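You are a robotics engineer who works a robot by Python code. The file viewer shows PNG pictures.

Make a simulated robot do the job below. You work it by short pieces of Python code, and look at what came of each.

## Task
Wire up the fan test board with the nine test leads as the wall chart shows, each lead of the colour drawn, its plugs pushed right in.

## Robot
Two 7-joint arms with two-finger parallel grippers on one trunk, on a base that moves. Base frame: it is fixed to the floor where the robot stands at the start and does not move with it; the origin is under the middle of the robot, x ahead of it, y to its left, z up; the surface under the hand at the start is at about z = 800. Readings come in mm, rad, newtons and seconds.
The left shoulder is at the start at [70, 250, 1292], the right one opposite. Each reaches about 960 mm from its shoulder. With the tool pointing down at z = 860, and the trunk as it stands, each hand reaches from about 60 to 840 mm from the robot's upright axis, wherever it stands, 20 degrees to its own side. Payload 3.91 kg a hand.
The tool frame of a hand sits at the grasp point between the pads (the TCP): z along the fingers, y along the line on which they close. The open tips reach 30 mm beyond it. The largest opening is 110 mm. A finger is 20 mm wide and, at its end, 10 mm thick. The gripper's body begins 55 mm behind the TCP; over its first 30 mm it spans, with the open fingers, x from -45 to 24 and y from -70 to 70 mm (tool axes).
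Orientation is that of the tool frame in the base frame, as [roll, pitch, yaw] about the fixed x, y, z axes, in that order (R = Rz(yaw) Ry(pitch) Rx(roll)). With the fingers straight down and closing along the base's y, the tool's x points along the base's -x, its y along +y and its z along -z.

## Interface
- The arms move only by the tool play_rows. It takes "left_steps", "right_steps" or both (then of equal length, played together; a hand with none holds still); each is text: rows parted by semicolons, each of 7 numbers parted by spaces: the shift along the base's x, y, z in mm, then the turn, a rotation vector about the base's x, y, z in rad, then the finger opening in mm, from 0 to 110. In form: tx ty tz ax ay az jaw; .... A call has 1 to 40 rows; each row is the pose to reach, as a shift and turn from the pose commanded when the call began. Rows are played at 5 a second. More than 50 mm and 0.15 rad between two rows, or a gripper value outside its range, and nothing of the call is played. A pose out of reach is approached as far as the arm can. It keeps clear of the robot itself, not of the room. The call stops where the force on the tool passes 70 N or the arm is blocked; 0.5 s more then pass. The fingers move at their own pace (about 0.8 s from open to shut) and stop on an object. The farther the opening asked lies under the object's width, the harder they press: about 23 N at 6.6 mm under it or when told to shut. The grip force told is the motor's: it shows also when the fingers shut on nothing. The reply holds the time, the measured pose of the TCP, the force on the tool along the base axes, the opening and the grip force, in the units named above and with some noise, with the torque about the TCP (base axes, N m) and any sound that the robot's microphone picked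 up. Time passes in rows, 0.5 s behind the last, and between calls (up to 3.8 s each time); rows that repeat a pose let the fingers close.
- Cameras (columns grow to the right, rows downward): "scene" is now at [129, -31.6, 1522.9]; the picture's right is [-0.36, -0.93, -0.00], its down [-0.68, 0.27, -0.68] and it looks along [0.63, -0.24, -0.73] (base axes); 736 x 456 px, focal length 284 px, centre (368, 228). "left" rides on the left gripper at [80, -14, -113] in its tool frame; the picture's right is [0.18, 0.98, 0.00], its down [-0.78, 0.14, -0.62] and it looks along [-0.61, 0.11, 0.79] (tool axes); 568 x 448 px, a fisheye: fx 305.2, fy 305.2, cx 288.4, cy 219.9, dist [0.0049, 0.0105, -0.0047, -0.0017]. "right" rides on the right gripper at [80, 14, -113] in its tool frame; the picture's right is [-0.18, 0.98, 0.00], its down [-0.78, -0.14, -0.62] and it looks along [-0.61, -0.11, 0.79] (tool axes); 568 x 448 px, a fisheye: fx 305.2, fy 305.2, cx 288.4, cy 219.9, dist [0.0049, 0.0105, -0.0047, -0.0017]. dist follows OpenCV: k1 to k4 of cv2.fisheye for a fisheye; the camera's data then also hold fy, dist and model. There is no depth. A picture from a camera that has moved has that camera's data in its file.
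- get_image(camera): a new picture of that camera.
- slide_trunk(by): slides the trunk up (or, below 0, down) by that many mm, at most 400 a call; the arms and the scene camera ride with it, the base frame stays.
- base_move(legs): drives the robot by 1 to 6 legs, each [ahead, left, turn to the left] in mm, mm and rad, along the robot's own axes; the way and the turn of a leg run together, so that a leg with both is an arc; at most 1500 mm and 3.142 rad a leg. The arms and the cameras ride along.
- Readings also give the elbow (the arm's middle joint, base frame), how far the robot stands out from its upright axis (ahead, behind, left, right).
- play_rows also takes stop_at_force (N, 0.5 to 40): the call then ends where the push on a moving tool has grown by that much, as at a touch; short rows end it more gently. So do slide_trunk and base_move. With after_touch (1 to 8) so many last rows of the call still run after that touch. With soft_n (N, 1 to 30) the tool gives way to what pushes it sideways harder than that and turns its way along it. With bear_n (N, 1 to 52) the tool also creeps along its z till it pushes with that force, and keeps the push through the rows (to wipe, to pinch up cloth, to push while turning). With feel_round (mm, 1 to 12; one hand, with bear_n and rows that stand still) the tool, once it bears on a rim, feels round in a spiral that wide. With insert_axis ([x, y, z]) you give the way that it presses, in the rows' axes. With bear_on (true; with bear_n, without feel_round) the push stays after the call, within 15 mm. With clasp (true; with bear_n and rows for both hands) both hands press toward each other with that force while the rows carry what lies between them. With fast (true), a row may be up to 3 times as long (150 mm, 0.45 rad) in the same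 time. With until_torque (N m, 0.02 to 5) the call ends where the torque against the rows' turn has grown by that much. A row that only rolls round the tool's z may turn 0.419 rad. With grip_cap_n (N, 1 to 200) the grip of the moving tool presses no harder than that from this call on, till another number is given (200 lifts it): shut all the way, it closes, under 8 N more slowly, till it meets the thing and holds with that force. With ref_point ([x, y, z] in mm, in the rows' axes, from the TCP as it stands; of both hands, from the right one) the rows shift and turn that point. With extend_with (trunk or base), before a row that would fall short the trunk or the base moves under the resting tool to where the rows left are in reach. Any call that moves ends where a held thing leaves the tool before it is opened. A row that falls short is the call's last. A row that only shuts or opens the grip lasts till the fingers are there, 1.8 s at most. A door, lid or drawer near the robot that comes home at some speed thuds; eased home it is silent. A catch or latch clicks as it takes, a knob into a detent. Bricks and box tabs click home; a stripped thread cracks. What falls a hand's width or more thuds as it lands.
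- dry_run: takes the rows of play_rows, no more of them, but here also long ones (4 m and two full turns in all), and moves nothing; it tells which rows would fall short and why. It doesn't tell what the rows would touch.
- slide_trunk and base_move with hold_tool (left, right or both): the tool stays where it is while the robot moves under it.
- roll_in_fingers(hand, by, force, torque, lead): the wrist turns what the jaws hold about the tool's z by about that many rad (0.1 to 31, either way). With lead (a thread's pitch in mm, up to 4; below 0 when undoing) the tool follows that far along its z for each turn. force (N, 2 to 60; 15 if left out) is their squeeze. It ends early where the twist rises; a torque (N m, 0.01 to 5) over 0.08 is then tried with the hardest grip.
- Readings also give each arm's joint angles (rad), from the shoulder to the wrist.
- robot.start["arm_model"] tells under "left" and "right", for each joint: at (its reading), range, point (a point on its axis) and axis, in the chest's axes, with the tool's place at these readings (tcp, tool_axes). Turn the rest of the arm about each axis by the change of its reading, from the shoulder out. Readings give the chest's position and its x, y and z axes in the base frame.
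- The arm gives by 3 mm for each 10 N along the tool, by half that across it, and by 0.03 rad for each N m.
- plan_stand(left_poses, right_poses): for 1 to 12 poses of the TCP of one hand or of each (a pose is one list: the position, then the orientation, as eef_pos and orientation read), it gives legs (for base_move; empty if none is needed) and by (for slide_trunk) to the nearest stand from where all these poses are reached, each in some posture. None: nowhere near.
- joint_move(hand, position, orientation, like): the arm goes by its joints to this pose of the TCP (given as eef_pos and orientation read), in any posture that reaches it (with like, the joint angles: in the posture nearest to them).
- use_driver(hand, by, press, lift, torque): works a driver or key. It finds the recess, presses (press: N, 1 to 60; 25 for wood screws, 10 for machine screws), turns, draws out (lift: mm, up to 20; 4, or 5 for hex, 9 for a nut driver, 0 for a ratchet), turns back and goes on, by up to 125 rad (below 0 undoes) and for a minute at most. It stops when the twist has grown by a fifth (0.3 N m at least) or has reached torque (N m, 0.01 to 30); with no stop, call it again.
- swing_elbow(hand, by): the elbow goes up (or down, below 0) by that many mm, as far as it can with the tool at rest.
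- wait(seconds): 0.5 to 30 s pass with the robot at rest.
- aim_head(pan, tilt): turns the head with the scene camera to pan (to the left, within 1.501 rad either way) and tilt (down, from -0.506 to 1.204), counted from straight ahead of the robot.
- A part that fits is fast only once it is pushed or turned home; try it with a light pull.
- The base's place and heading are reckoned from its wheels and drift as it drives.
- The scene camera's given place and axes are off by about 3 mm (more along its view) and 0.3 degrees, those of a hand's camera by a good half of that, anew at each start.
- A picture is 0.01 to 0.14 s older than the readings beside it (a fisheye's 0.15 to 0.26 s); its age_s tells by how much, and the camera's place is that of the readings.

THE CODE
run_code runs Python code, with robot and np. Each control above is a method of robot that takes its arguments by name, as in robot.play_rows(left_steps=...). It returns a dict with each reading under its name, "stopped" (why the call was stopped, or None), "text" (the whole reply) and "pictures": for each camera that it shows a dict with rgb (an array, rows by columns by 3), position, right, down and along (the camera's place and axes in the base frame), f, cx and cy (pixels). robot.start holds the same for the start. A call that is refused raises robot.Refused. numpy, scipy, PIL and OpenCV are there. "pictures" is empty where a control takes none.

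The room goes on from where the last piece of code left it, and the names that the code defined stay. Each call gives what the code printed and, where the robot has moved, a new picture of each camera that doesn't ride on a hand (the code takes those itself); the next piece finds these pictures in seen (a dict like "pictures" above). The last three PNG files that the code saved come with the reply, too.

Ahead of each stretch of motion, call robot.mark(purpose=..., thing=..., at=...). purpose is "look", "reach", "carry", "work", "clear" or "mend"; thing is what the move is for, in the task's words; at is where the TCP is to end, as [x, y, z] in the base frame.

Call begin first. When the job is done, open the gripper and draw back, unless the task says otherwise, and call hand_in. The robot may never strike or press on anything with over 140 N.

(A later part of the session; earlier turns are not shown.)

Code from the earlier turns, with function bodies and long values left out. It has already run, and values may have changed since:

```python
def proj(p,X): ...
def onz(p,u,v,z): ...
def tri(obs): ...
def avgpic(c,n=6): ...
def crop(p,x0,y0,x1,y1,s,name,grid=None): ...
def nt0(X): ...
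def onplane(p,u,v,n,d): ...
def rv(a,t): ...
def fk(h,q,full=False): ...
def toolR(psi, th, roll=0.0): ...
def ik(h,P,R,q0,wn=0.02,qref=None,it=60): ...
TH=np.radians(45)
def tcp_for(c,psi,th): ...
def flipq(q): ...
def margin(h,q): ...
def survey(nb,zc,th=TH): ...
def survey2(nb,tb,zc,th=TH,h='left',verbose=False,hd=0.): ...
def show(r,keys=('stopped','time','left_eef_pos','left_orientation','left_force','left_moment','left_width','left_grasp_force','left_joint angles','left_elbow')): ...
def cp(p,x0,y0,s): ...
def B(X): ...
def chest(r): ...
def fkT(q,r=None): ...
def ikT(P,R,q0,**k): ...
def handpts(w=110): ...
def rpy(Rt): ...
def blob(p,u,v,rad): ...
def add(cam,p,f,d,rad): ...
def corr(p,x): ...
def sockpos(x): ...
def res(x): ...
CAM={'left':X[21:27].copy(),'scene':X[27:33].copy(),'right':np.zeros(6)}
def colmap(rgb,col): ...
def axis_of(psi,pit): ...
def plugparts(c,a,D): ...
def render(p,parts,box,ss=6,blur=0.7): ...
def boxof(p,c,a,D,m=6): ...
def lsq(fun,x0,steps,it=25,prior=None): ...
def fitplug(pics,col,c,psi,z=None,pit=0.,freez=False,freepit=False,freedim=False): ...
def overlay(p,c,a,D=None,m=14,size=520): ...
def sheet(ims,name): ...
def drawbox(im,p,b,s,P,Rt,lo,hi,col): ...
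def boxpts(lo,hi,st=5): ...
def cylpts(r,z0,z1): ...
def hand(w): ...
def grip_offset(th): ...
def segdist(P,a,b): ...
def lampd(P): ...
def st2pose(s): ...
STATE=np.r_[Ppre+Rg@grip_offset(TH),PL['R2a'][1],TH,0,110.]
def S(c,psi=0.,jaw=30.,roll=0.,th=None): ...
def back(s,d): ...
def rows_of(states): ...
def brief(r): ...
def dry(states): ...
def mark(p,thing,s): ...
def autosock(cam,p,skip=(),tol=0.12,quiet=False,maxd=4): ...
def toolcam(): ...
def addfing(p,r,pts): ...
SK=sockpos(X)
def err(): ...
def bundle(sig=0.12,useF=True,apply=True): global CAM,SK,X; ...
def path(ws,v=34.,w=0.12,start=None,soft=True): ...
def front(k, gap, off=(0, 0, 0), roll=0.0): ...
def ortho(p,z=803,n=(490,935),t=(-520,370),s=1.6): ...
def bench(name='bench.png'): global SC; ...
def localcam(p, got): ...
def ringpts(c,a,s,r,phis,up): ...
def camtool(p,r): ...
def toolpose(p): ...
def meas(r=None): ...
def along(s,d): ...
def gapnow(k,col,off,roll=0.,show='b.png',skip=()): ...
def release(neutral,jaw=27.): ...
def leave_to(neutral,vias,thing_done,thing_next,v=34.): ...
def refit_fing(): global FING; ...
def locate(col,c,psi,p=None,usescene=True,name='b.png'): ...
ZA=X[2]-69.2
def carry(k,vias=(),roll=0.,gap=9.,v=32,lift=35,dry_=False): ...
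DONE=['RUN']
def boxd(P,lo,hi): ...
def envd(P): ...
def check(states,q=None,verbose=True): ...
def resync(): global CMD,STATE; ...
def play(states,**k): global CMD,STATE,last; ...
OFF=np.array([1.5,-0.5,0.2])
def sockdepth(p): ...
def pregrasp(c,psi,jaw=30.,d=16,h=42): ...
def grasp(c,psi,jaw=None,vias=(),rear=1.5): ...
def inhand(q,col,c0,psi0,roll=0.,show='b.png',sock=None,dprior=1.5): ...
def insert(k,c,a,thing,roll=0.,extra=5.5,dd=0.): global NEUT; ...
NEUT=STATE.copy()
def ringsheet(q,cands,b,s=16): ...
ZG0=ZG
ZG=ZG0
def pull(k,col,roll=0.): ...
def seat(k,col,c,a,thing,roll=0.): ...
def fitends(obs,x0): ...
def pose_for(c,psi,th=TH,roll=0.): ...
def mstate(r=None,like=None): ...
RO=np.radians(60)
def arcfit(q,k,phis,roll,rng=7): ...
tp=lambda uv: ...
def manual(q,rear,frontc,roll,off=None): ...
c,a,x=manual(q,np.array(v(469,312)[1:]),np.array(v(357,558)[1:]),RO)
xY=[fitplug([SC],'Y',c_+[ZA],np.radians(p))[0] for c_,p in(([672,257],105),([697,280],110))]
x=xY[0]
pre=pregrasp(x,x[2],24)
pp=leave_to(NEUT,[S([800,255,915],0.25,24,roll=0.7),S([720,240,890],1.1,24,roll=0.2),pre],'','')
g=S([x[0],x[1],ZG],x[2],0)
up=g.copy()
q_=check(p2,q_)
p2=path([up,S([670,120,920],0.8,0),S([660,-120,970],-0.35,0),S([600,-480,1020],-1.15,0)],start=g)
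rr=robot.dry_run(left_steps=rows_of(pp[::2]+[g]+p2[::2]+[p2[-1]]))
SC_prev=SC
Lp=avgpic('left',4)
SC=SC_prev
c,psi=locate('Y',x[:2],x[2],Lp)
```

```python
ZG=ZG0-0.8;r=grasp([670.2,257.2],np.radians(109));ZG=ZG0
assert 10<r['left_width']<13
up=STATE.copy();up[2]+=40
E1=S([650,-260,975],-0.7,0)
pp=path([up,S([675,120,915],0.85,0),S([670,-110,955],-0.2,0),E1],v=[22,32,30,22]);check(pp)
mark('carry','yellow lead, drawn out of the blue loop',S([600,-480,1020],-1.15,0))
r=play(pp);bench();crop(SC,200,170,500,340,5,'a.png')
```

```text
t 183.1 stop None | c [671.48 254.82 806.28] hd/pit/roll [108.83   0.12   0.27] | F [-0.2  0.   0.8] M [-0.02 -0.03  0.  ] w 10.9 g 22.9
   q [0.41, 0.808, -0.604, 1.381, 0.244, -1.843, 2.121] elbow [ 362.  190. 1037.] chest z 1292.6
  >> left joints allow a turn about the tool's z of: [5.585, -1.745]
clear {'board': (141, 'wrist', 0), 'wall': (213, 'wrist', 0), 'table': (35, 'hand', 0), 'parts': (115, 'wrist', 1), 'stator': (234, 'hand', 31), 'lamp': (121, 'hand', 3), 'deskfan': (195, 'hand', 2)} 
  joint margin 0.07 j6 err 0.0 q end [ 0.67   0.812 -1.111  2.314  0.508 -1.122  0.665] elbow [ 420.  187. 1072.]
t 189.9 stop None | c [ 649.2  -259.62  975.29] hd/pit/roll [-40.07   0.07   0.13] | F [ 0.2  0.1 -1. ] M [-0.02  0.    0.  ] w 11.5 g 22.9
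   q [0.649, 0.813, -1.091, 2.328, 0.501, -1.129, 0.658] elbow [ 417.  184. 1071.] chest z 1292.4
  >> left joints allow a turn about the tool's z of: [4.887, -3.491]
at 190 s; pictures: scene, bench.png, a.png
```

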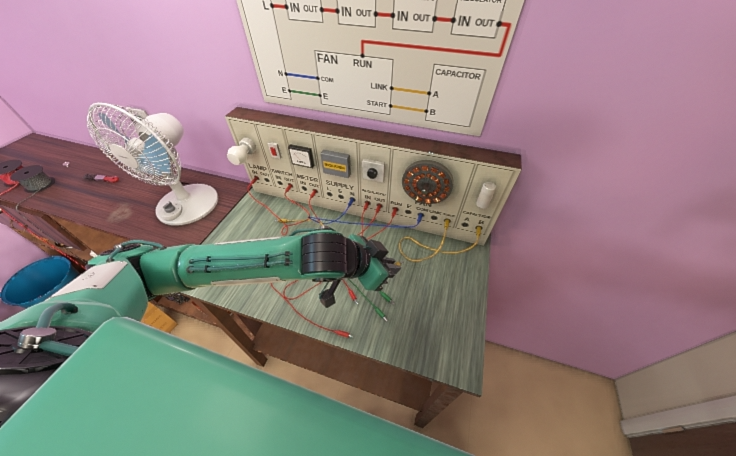

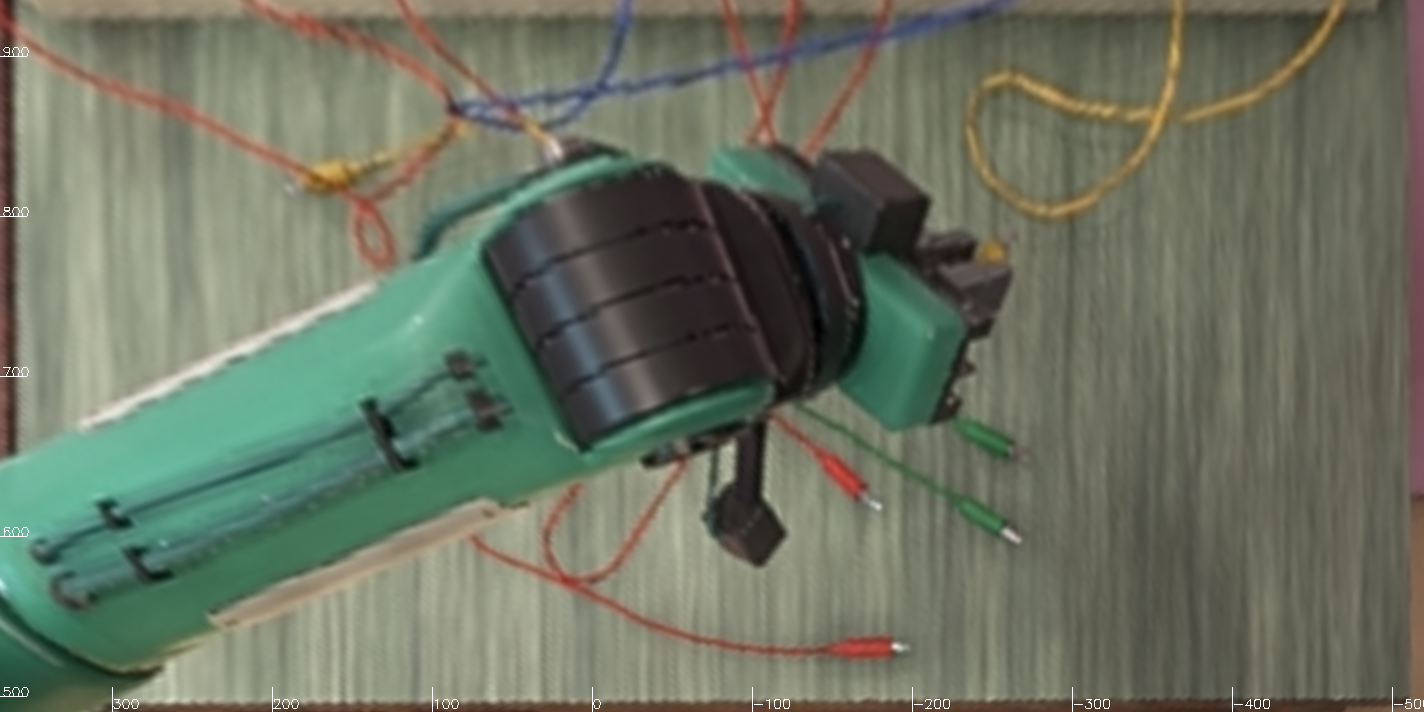

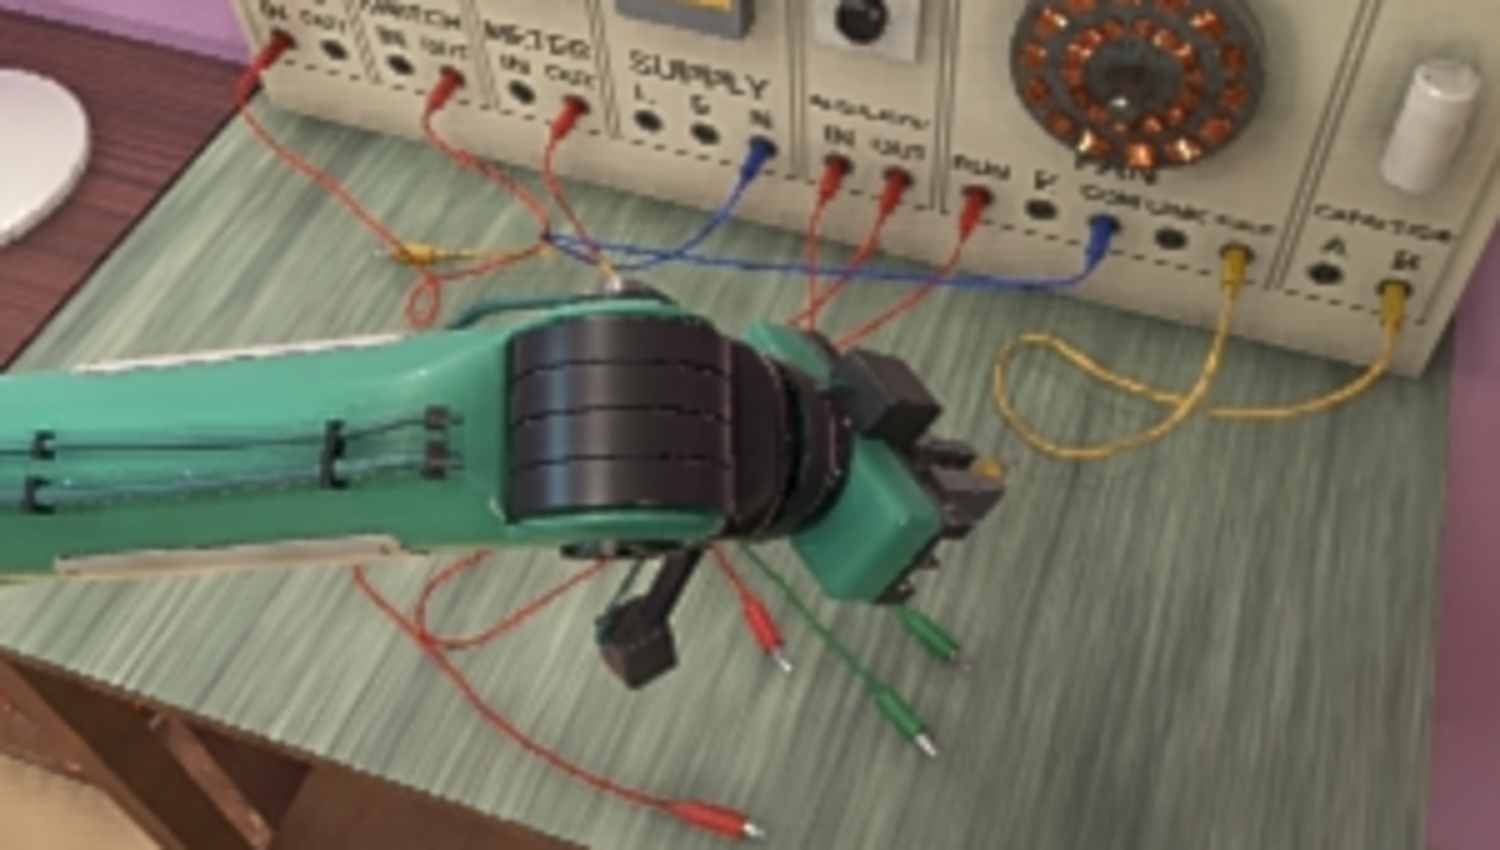

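```python
E2=S([605,-460,1020],-1.1,0)
pp=path([E2],v=12,soft=False)
r=play(pp,stop_at_force=3.5);bench();crop(SC,200,170,500,340,5,'a.png')
RC=avgpic('right',4);crop(RC,330,0,568,300,3,'b.png')
```

```text
t 198.6 stop None | c [ 604.94 -460.57 1019.69] hd/pit/roll [-62.96  -0.19   0.17] | F [ 0.5 -0.2  0.4] M [ 0.04 -0.01 -0.03] w 11.6 g 23.1
   q [0.86, 0.347, -1.246, 2.176, 0.639, -1.257, 0.497] elbow [ 525.   25. 1050.] chest z 1293.4
  >> left joints allow a turn about the tool's z of: [5.76, -2.618]
at 199 s; pictures: scene, bench.png, a.png, b.png
```

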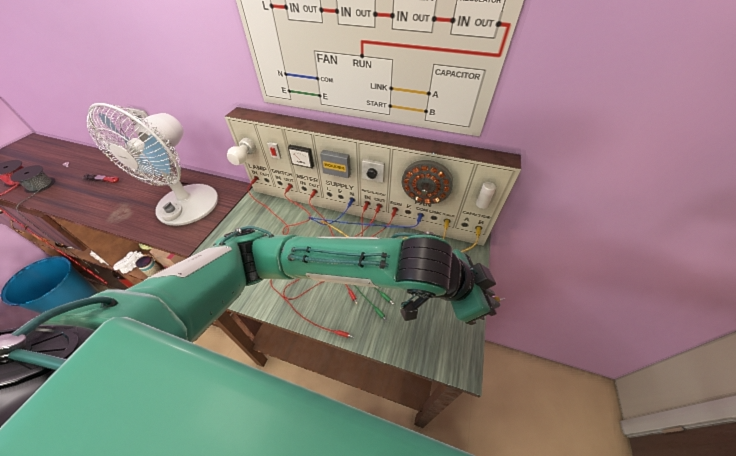

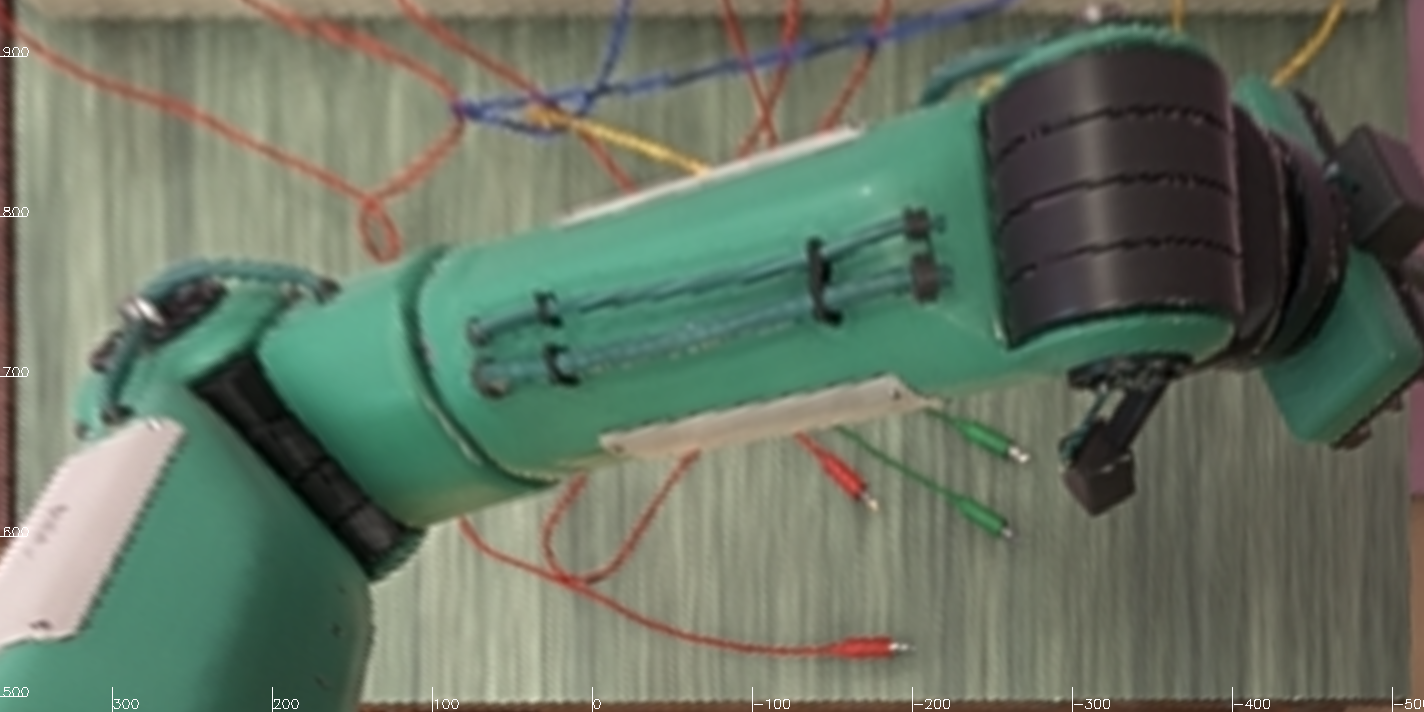

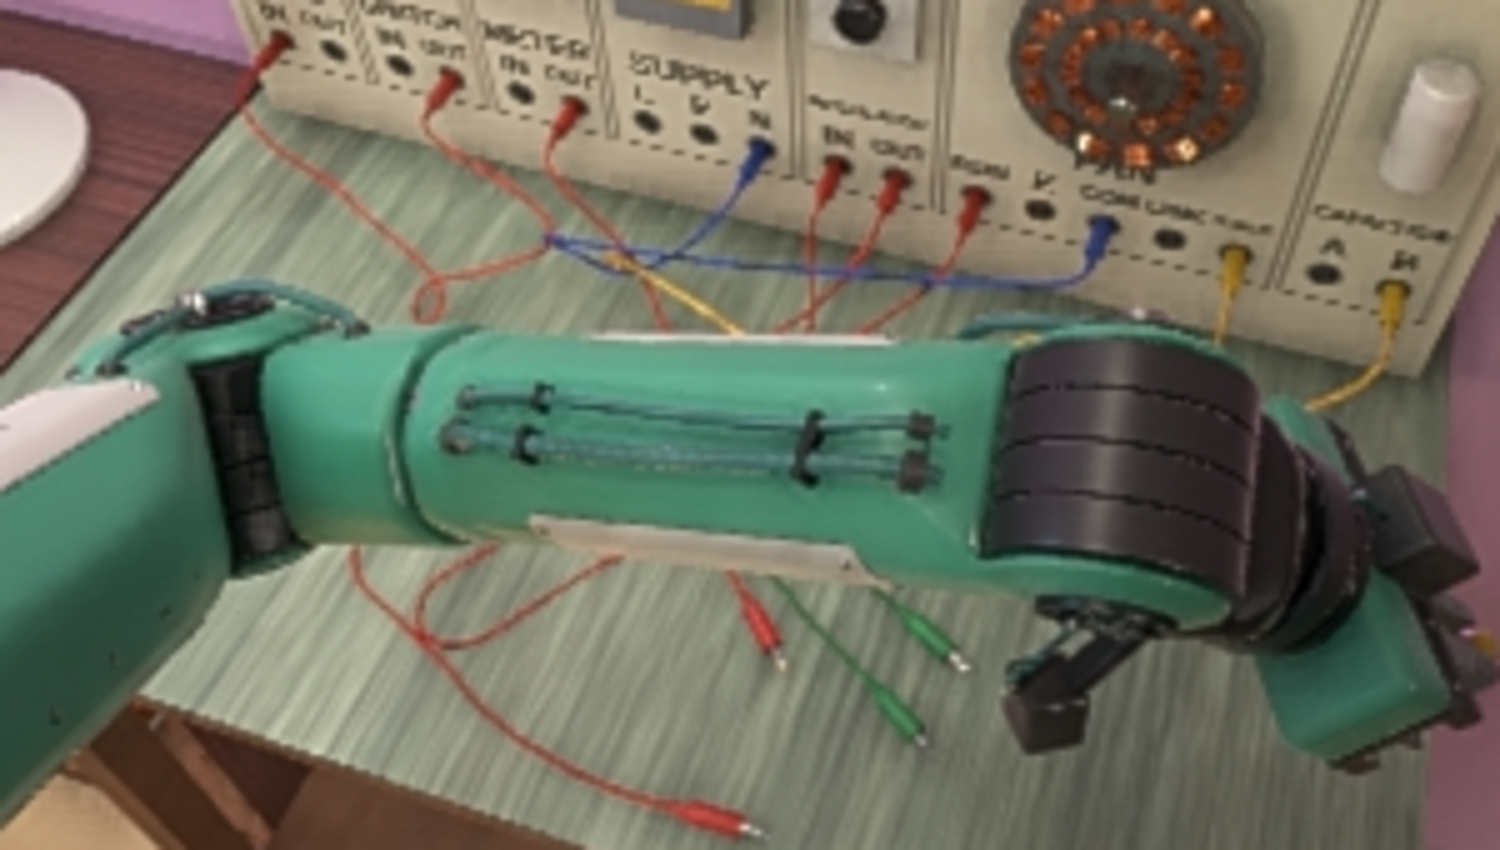

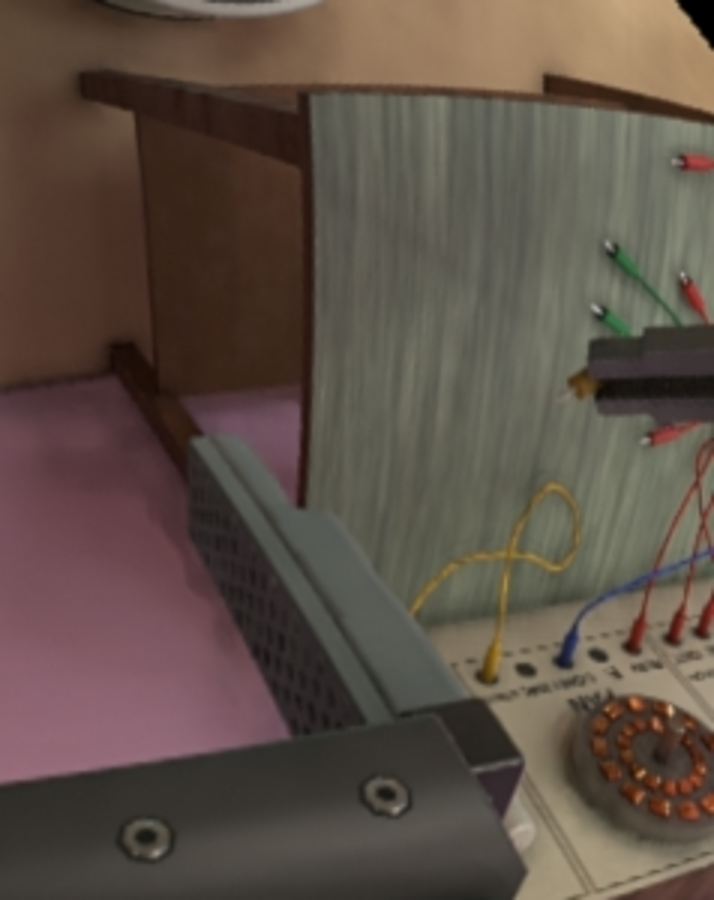

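```python
qh=np.array([0.836,0.157,-1.178,1.358,0.105,-1.239,1.152]);sh=front('START',9,OFF)
for c_ in([700,-300],[700,-420],[780,-30]):
    o=[]
    for ps in (90,65,40,20,0,-60,-120,-170):
        q_=qh
        for s_ in path([S(c_+[ZG],np.radians(ps))],start=sh):
            q_,e,er,_=ikT(*st2pose(s_),q_,it=8,wn=0.01)
        o.append('%d: m%.2f e%d'%(ps,margin('left',q_)[0],e))
    print(c_,' | '.join(o))
for th_ in(45,70):
    T_=np.radians(th_)
    pp=path([S([600,-490,1120],-1.1,0,th=(TH+T_)/2),S([660,-470,1460],-1.0,0,th=T_)],v=34)
    check(pp);dry(pp)
```

```text
[700, -300] 90: m0.00 e3 | 65: m0.02 e0 | 40: m0.18 e0 | 20: m0.38 e0 | 0: m0.64 e0 | -60: m0.73 e0 | -120: m0.81 e0 | -170: m0.26 e0
[700, -420] 90: m0.00 e41 | 65: m0.04 e0 | 40: m0.18 e0 | 20: m0.35 e0 | 0: m0.52 e0 | -60: m0.83 e0 | -120: m0.66 e0 | -170: m0.20 e0
[780, -30] 90: m0.07 e0 | 65: m0.25 e0 | 40: m0.53 e0 | 20: m0.75 e0 | 0: m0.74 e0 | -60: m0.87 e0 | -120: m0.41 e0 | -170: m0.00 e57
clear {'board': (246, 'upper', 7), 'wall': (292, 'upper', 11), 'table': (179, 'upper', 0), 'parts': (237, 'upper', 6), 'stator': (272, 'upper', 7), 'lamp': (320, 'upper', 0), 'deskfan': (356, 'upper', 0)} 
  joint margin 0.34 j4 err 0.0 q end [ 1.764  0.13  -0.867  1.72   1.413 -1.62   0.597] elbow [ 623.  -58. 1383.]
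17 rows: every row is in reach
clear {'board': (249, 'upper', 9), 'wall': (294, 'upper', 13), 'table': (176, 'upper', 0), 'parts': (239, 'upper', 8), 'stator': (278, 'hand', 0), 'lamp': (320, 'upper', 0), 'deskfan': (354, 'upper', 0)} 
  joint margin 0.24 j4 err 0.0 q end [ 1.514  0.176 -0.767  2.009  1.028 -1.39   0.66 ] elbow [ 631.  -38. 1286.]
16 rows: every row is in reach
at 199 s; pictures: scene
```

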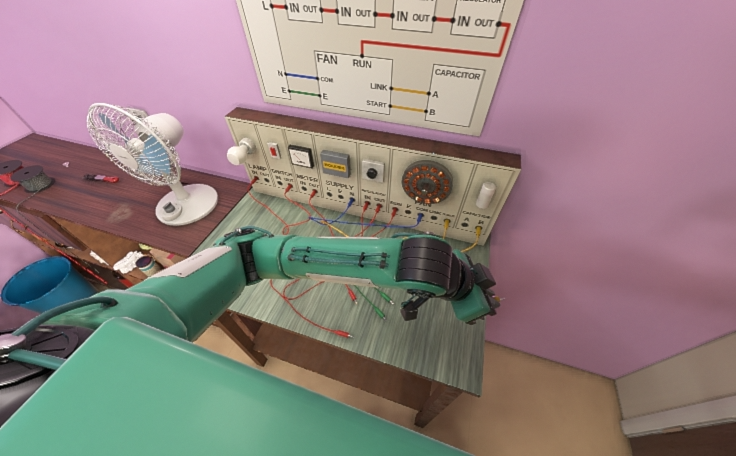

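```python
E3=S([600,-490,1140],-1.1,0,th=TH+0.08)
mark('carry','yellow lead, lifted clear of the other leads',S([660,-470,1440],-1.0,0,th=np.radians(62)))
r=play(path([E3],v=12,soft=False),stop_at_force=3.5);bench();crop(SC,200,170,500,340,5,'a.png')
```

```text
t 204.1 stop None | c [ 600.35 -489.63 1141.34] hd/pit/roll [-63.01  -4.58   0.28] | F [-0.5  0.2 -0.5] M [ 0.01  0.05 -0.02] w 11.6 g 23.0
   q [1.023, 0.208, -1.115, 2.217, 0.757, -1.422, 0.586] elbow [ 574.  -30. 1095.] chest z 1293.4
  >> left joints allow a turn about the tool's z of: [6.283, -2.094]
at 204 s; pictures: scene, bench.png, a.png
```

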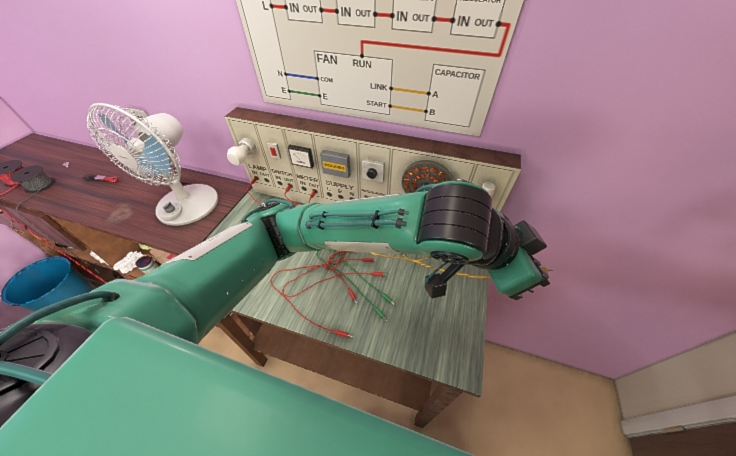

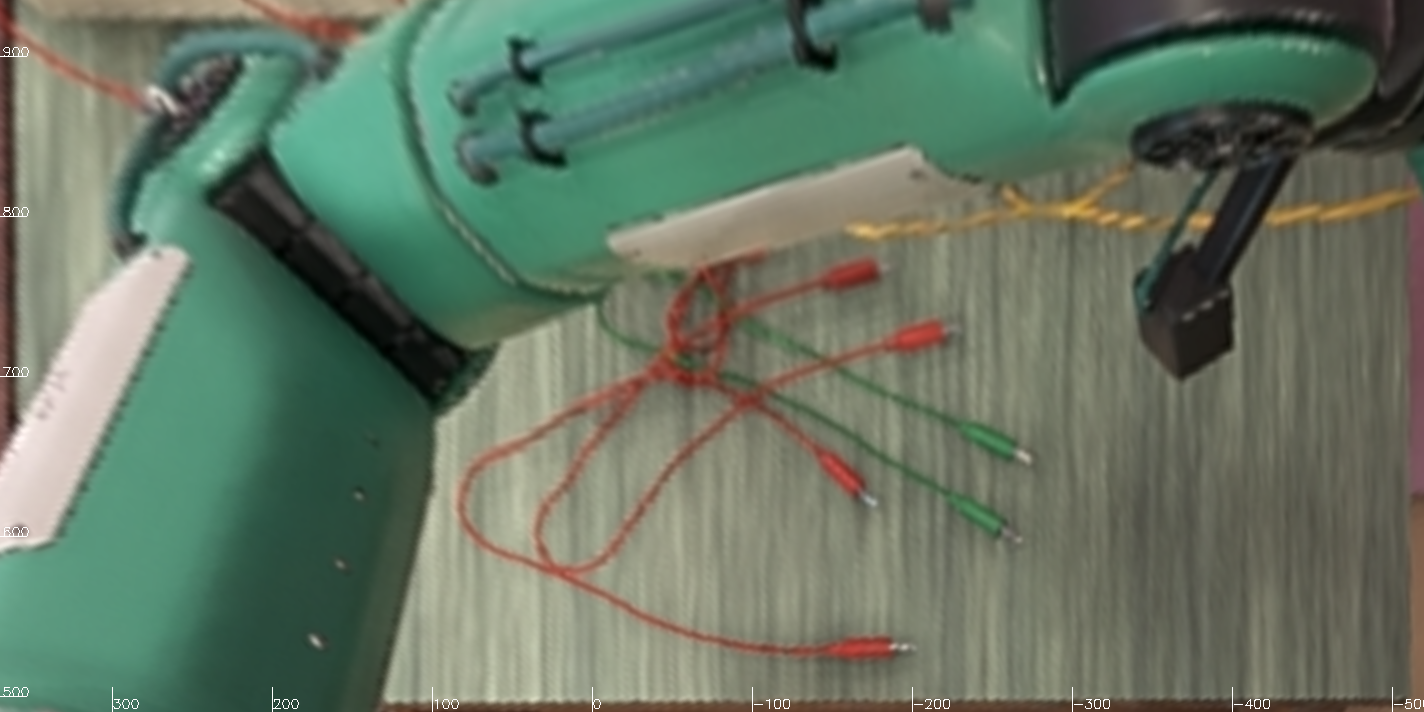

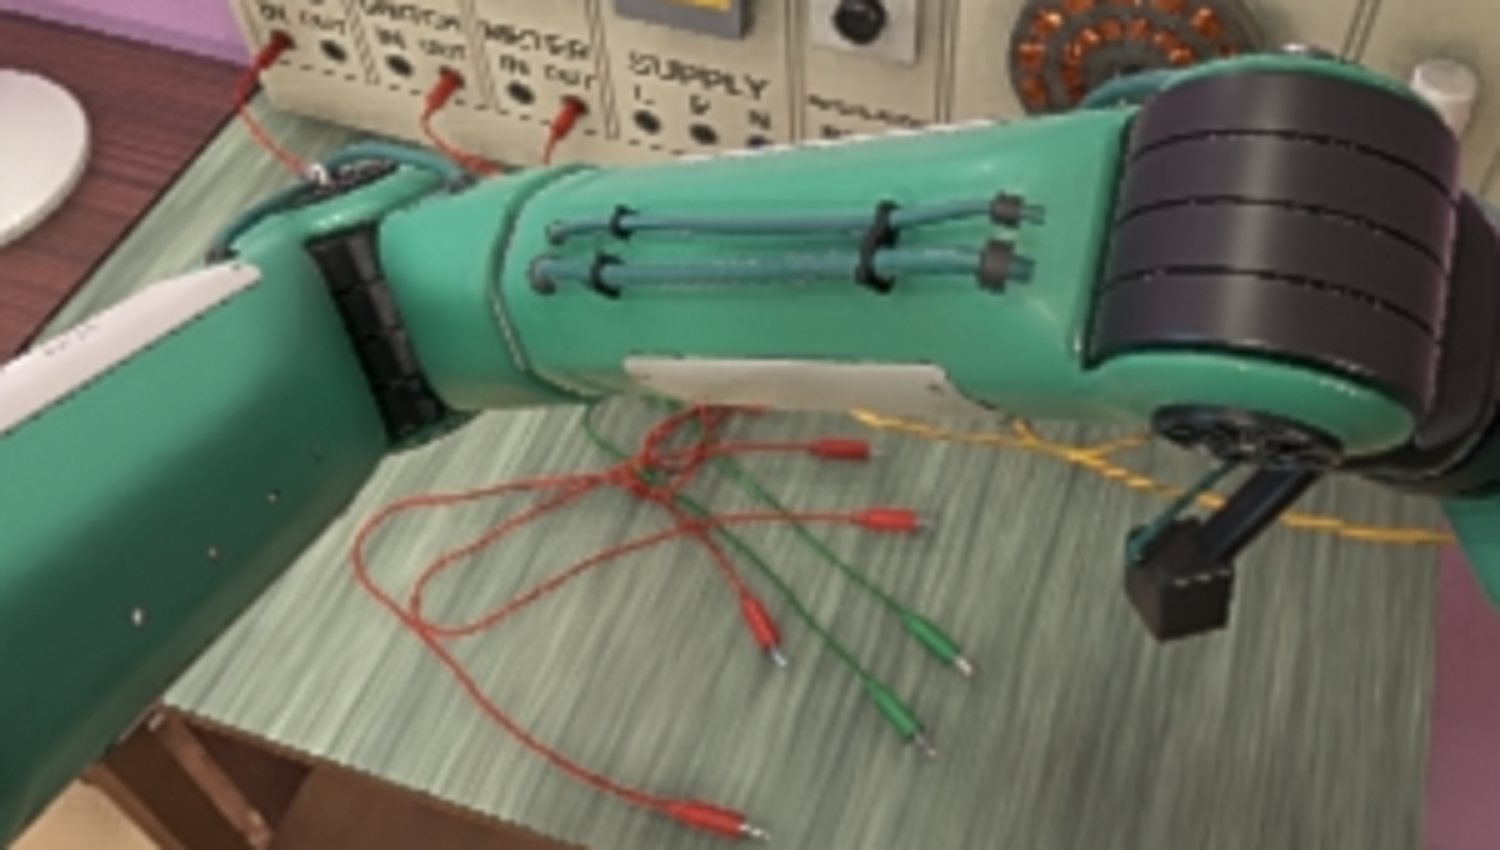

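```python
E4=S([620,-485,1290],-1.05,0,th=np.radians(56))
r=play(path([E4],v=16));bench();crop(SC,200,170,560,340,4,'a.png')
RC=avgpic('right',4);crop(RC,330,0,568,300,3,'b.png')
```

```text
t 207.7 stop None | c [ 618.96 -484.96 1289.93] hd/pit/roll [-60.5  -10.93   0.11] | F [-0.7  0.2  0.2] M [ 0.02 -0.02  0.03] w 11.6 g 23.2
   q [1.253, 0.136, -0.899, 2.171, 0.935, -1.529, 0.649] elbow [ 616.  -55. 1180.] chest z 1293.6
  >> left joints allow a turn about the tool's z of: [6.283, -2.269]
at 208 s; pictures: scene, bench.png, a.png, b.png
```

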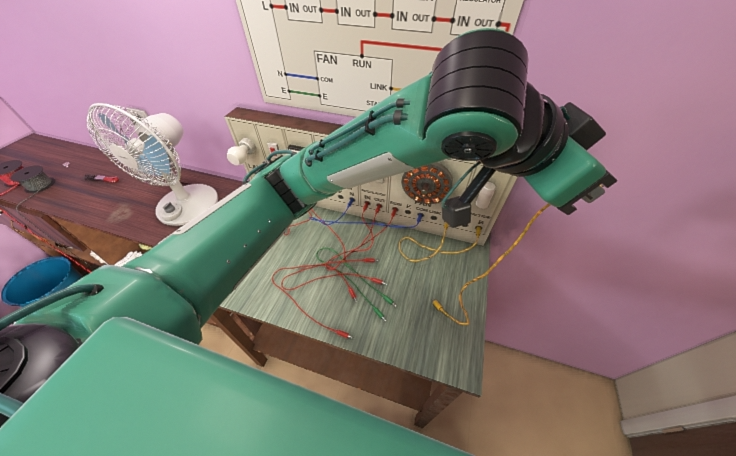

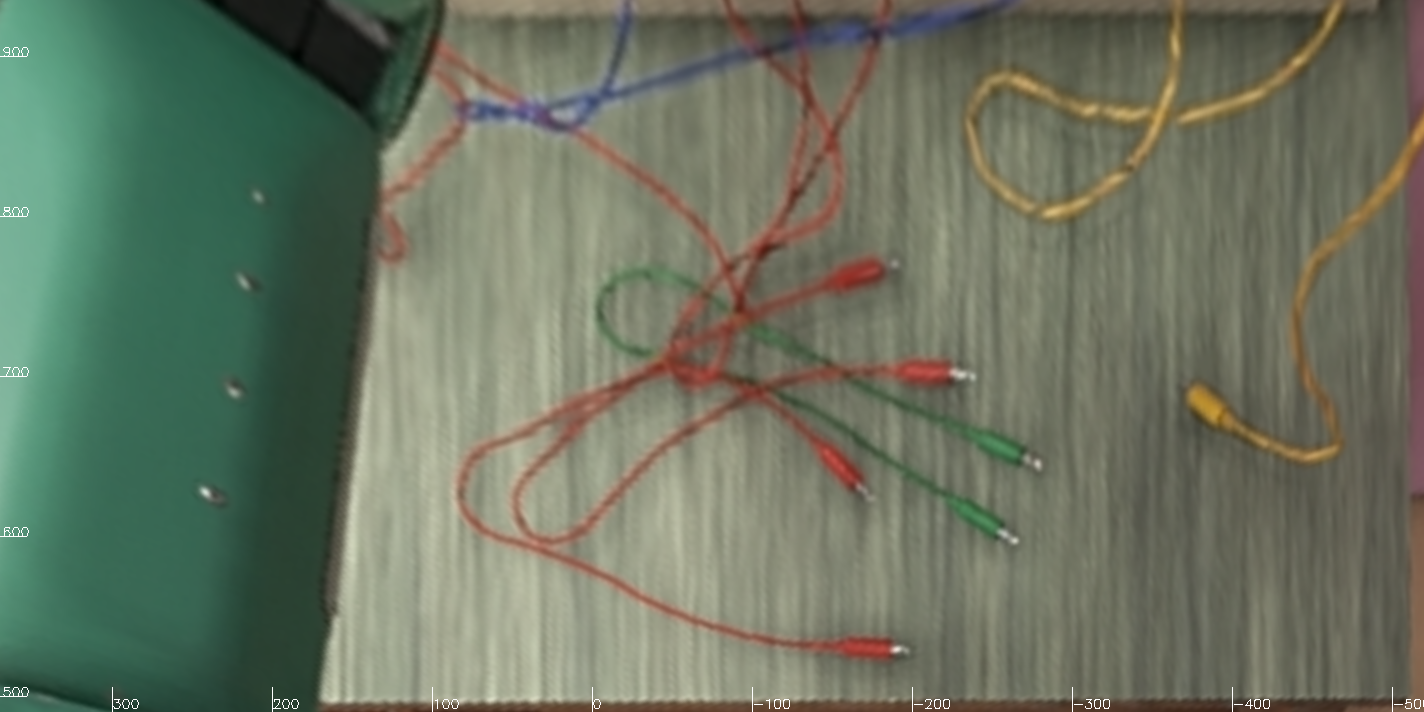

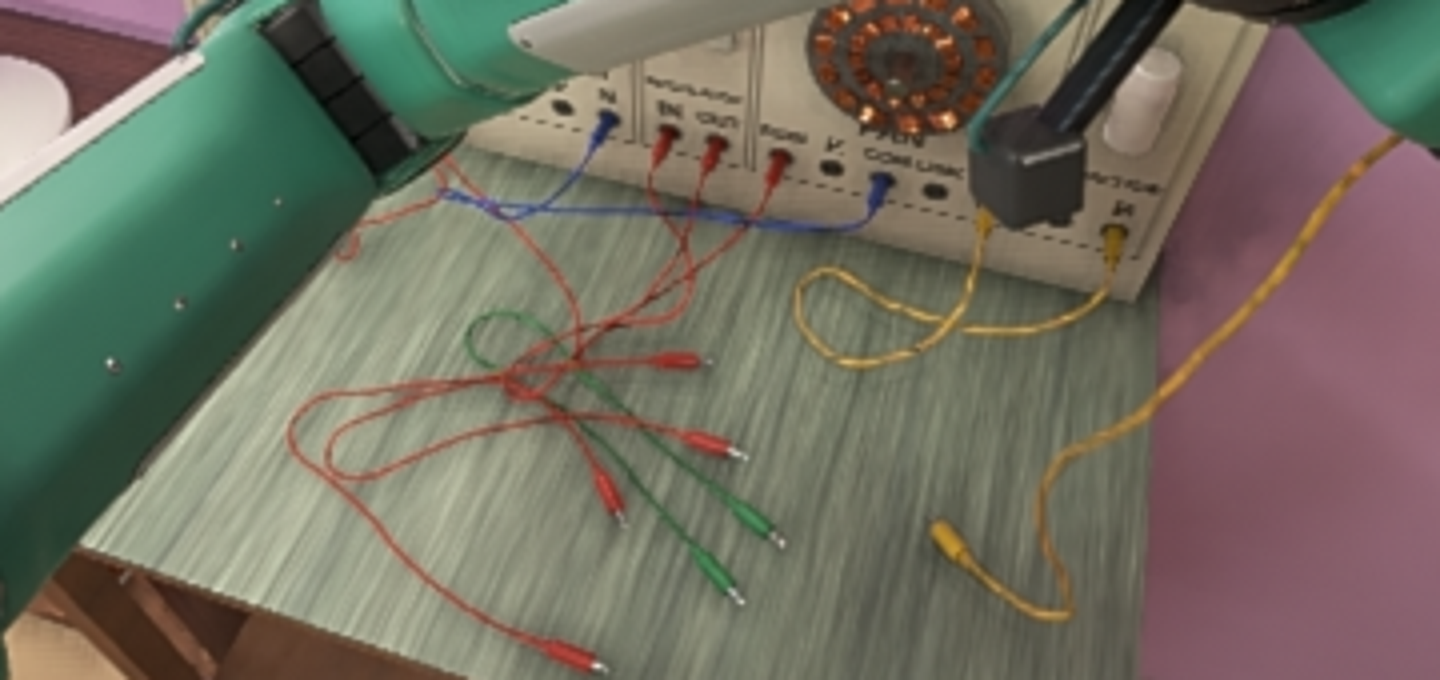

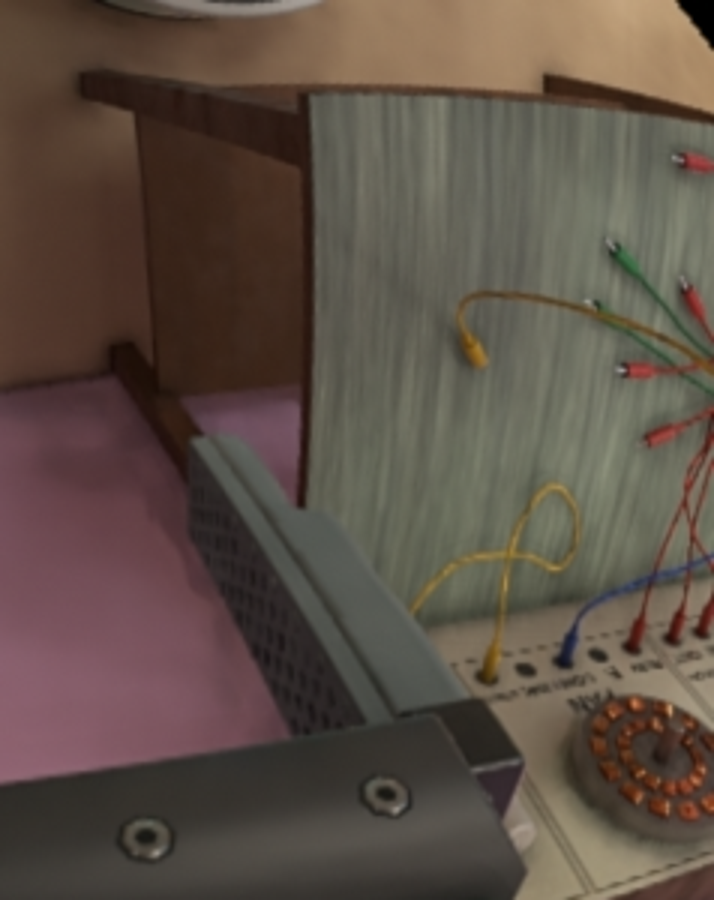

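```python
tgt=front('A',9,OFF);mid=along(tgt,-25);mid[2]+=8;mid[1]-=4
pp=path([S([660,-465,1130],-0.7,0,th=TH+0.06),S([775,-450,960],-0.2,0),mid,tgt],v=[32,30,26,14]);check(pp);r=dry(pp)
assert 'every row' in r['text']
mark('carry','yellow lead plug to CAPACITOR A',tgt)
r=play(pp);print('cmd',STATE[:3])
c,a,x=gapnow('A','Y',OFF,skip=DONE);crop(avgpic('left',3),0,0,568,300,2,'a.png');bench()
```

```text
clear {'board': (64, 'hand', 21), 'wall': (136, 'hand', 21), 'table': (97, 'hand', 20), 'parts': (36, 'hand', 21), 'stator': (60, 'hand', 21), 'lamp': (326, 'upper', 5), 'deskfan': (385, 'upper', 5)} 
  joint margin 0.32 j4 err 0.0 q end [ 0.93   0.055 -1.315  1.229  0.162 -1.224  1.263] elbow [ 558.  -92. 1059.]
22 rows: every row is in reach
t 213.1 stop None | c [ 889.43 -413.67  875.04] hd/pit/roll [0.27 0.   0.01] | F [0.  0.5 0.5] M [0.02 0.01 0.01] w 11.6 g 23.0
   q [0.885, 0.049, -1.244, 1.248, 0.11, -1.241, 1.215] elbow [ 546.  -92. 1045.] chest z 1293.6
  >> left joints allow a turn about the tool's z of: [5.061, -2.094]
cmd [ 891.014 -414.13   874.06 ]
sockets 1 cam [0. 0. 0.] fit [0.31 0.35 0.86] [0.3 1.2] | face to socket [26.28 -0.75 -2.13] tip to socket [10.29 -0.92 -2.47]
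at 213 s; pictures: scene, b.png, a.png, bench.png
```

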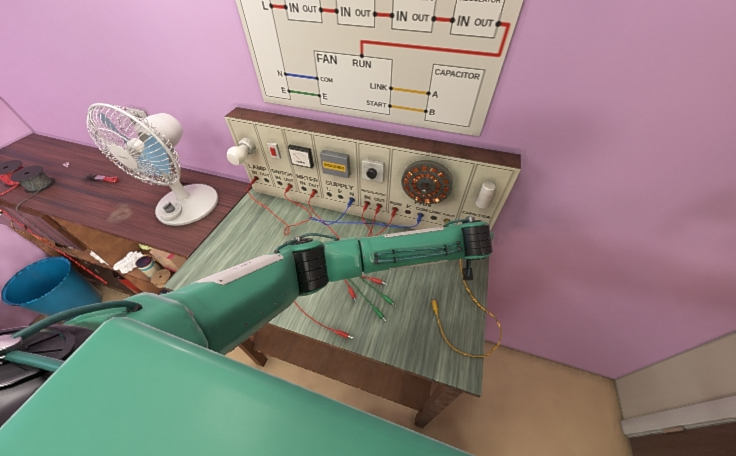

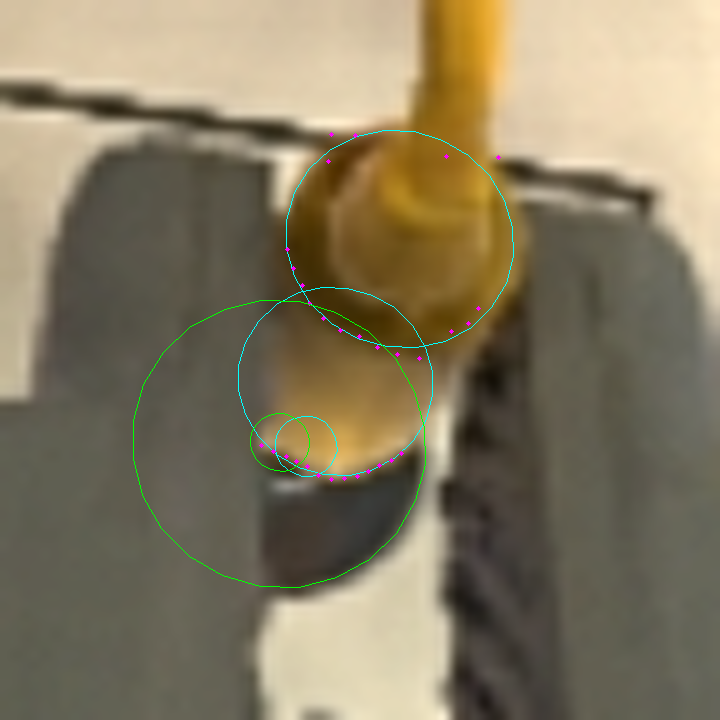

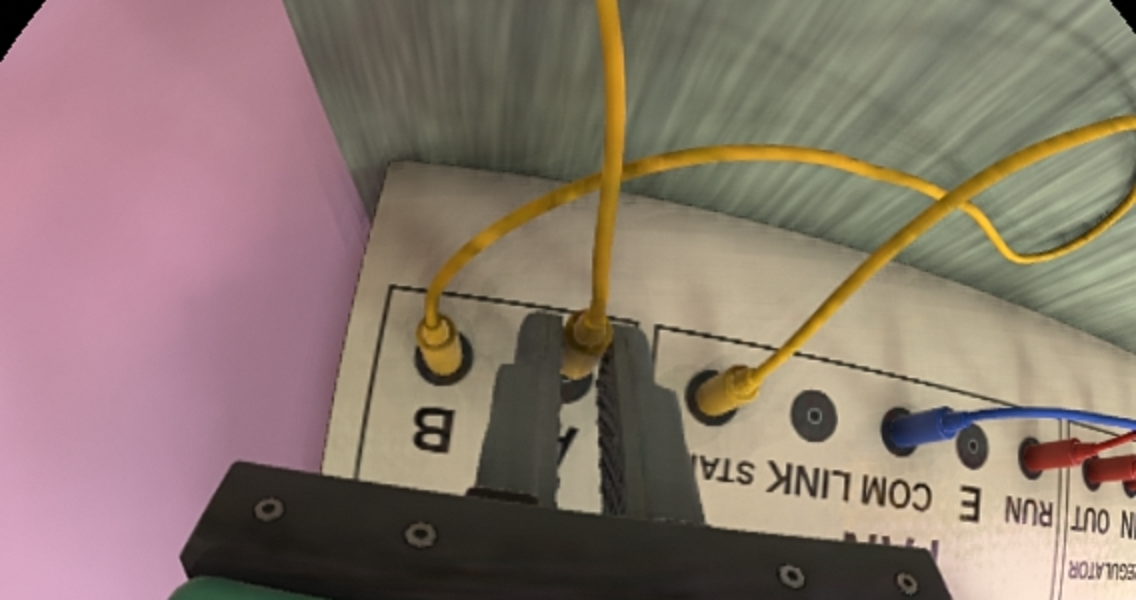

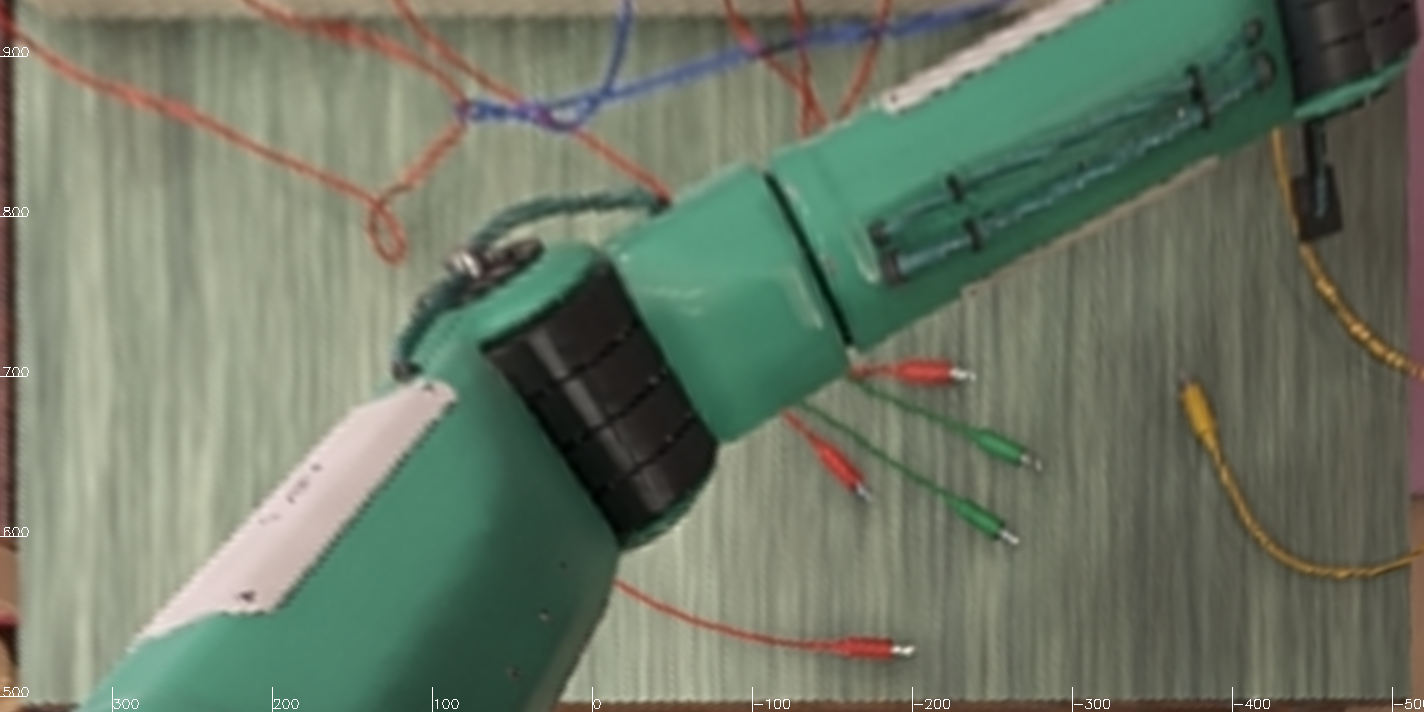

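```python
def aim(k,col,roll=0.,off=None,show='b.png'):
    off=OFF if off is None else off
    p=avgpic('left',6);got=autosock('left',p,quiet=True,skip=[k]+DONE)
    q,dc,mx=localcam(p,got) if len(got)>=1 else (corr(p,CAM['left']),np.zeros(6),0)
    m=mstate();c,a,x,im=inhand(q,col,m[:3]+rv([0,0,1],m[3])@rv([1,0,0],roll)@off,m[3],roll,sock=k,show=show)
    d,E,fu=arcfit(q,k,np.radians(np.linspace(2,50,11)),roll,rng=6)
    print('sockets',len(got),'cam',dc[:3].round(2),'rim shift',d.round(2),'rms',fu.std().round(2),'| fit',x[:3].round(2),np.degrees(x[3:]).round(1),'| tip to socket',(SK[k]+d-c-a*29.75).round(2))
    return c-d,a,x
c,a,x=aim('A','Y')
seat('A','Y',c,a,'yellow lead plug into CAPACITOR A')
bench()
x,cost=fitplug([SC],'Y',[680,-378,ZA],np.radians(22));print(x[:2],np.degrees(x[2]),cost);assert cost<0.15
pre=pregrasp(x,x[2],28)
pp=leave_to(NEUT,[S([770,-400,915],0.15,28),pre],'','');q_=check(pp);r=dry(pp)
assert 'every row' in r['text']
mark('reach','yellow lead, second plug (for FAN LINK)',pre)
r=play(pp);print('cmd',STATE[:3],np.degrees(STATE[3]));SC_prev=SC;bench()
Lp=avgpic('left',4);SC=SC_prev;c,psi=locate('Y',x[:2],x[2],Lp)
```

```text
sockets 1 cam [-0.22 -0.67  0.06] rim shift [ 0.   -0.68  0.26] rms 0.08 | fit [ 0.24 -0.02  0.18] [0.4 1.2] | tip to socket [10.36 -1.23 -1.53]
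t 215.4 stop None | c [ 916.63 -414.53  873.5 ] hd/pit/roll [0.48 0.5  0.06] | F [-12.5   3.1   0. ] M [0.14 0.21 0.1 ] w 11.6 g 23.0
   q [0.915, 0.005, -1.222, 1.124, 0.136, -1.178, 1.173] elbow [ 554. -109. 1057.] chest z 1293.9
  >> left joints allow a turn about the tool's z of: [4.887, -2.094]
  >> heard: snap
depth 26.3 lat [ 0.01 -1.19 -1.03] push 12.5 snap True
t 216.1 stop None | c [ 917.1  -414.56  872.81] hd/pit/roll [ 0.31 -0.1  -0.03] | F [ 4.7  0.7 -0.2] M [ 0.01 -0.08  0.01] w 11.6 g 23.3
   q [0.908, 0.016, -1.223, 1.147, 0.12, -1.18, 1.183] elbow [ 551. -104. 1053.] chest z 1293.1
  >> left joints allow a turn about the tool's z of: [5.061, -2.094]
pull 4.7 moved 0.47
sockets 1 cam [0. 0. 0.] fit [0.14 0.43 0.96] [0.1 1.2] | face to socket [-1.22  0.11 -0.01] tip to socket [-17.21  -0.01  -0.35]
[ 677.776 -379.356] 23.798272274181627 0.04633955315812325
clear {'board': (39, 'hand', 1), 'wall': (111, 'hand', 1), 'table': (70, 'hand', 14), 'parts': (10, 'hand', 1), 'stator': (36, 'hand', 1), 'lamp': (381, 'upper', 6), 'deskfan': (441, 'upper', 7)} 
  joint margin 0.13 j6 err 0.0 q end [ 0.566  0.064 -1.339  1.691 -0.226 -1.873  1.628] elbow [453. -87. 958.]
15 rows: every row is in reach
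t 220.4 stop None | c [ 662.6  -388.03  846.87] hd/pit/roll [23.67 -0.09 -0.11] | F [ 0.9 -0.   0.6] M [-0.02 -0.01 -0.01] w 27.3 g 0.2
   q [0.588, 0.072, -1.363, 1.7, -0.202, -1.88, 1.651] elbow [459. -83. 962.] chest z 1294.2
  >> left joints allow a turn about the tool's z of: [5.76, -1.745]
cmd [ 663.137 -385.812  847.06 ] 23.798272274181624
hand cam [ 677.306 -381.54 ] 23.4 0.063
scene    [ 677.691 -379.344] 23.9 0.037
at 220 s; pictures: scene, c.png, bench.png, b.png
```

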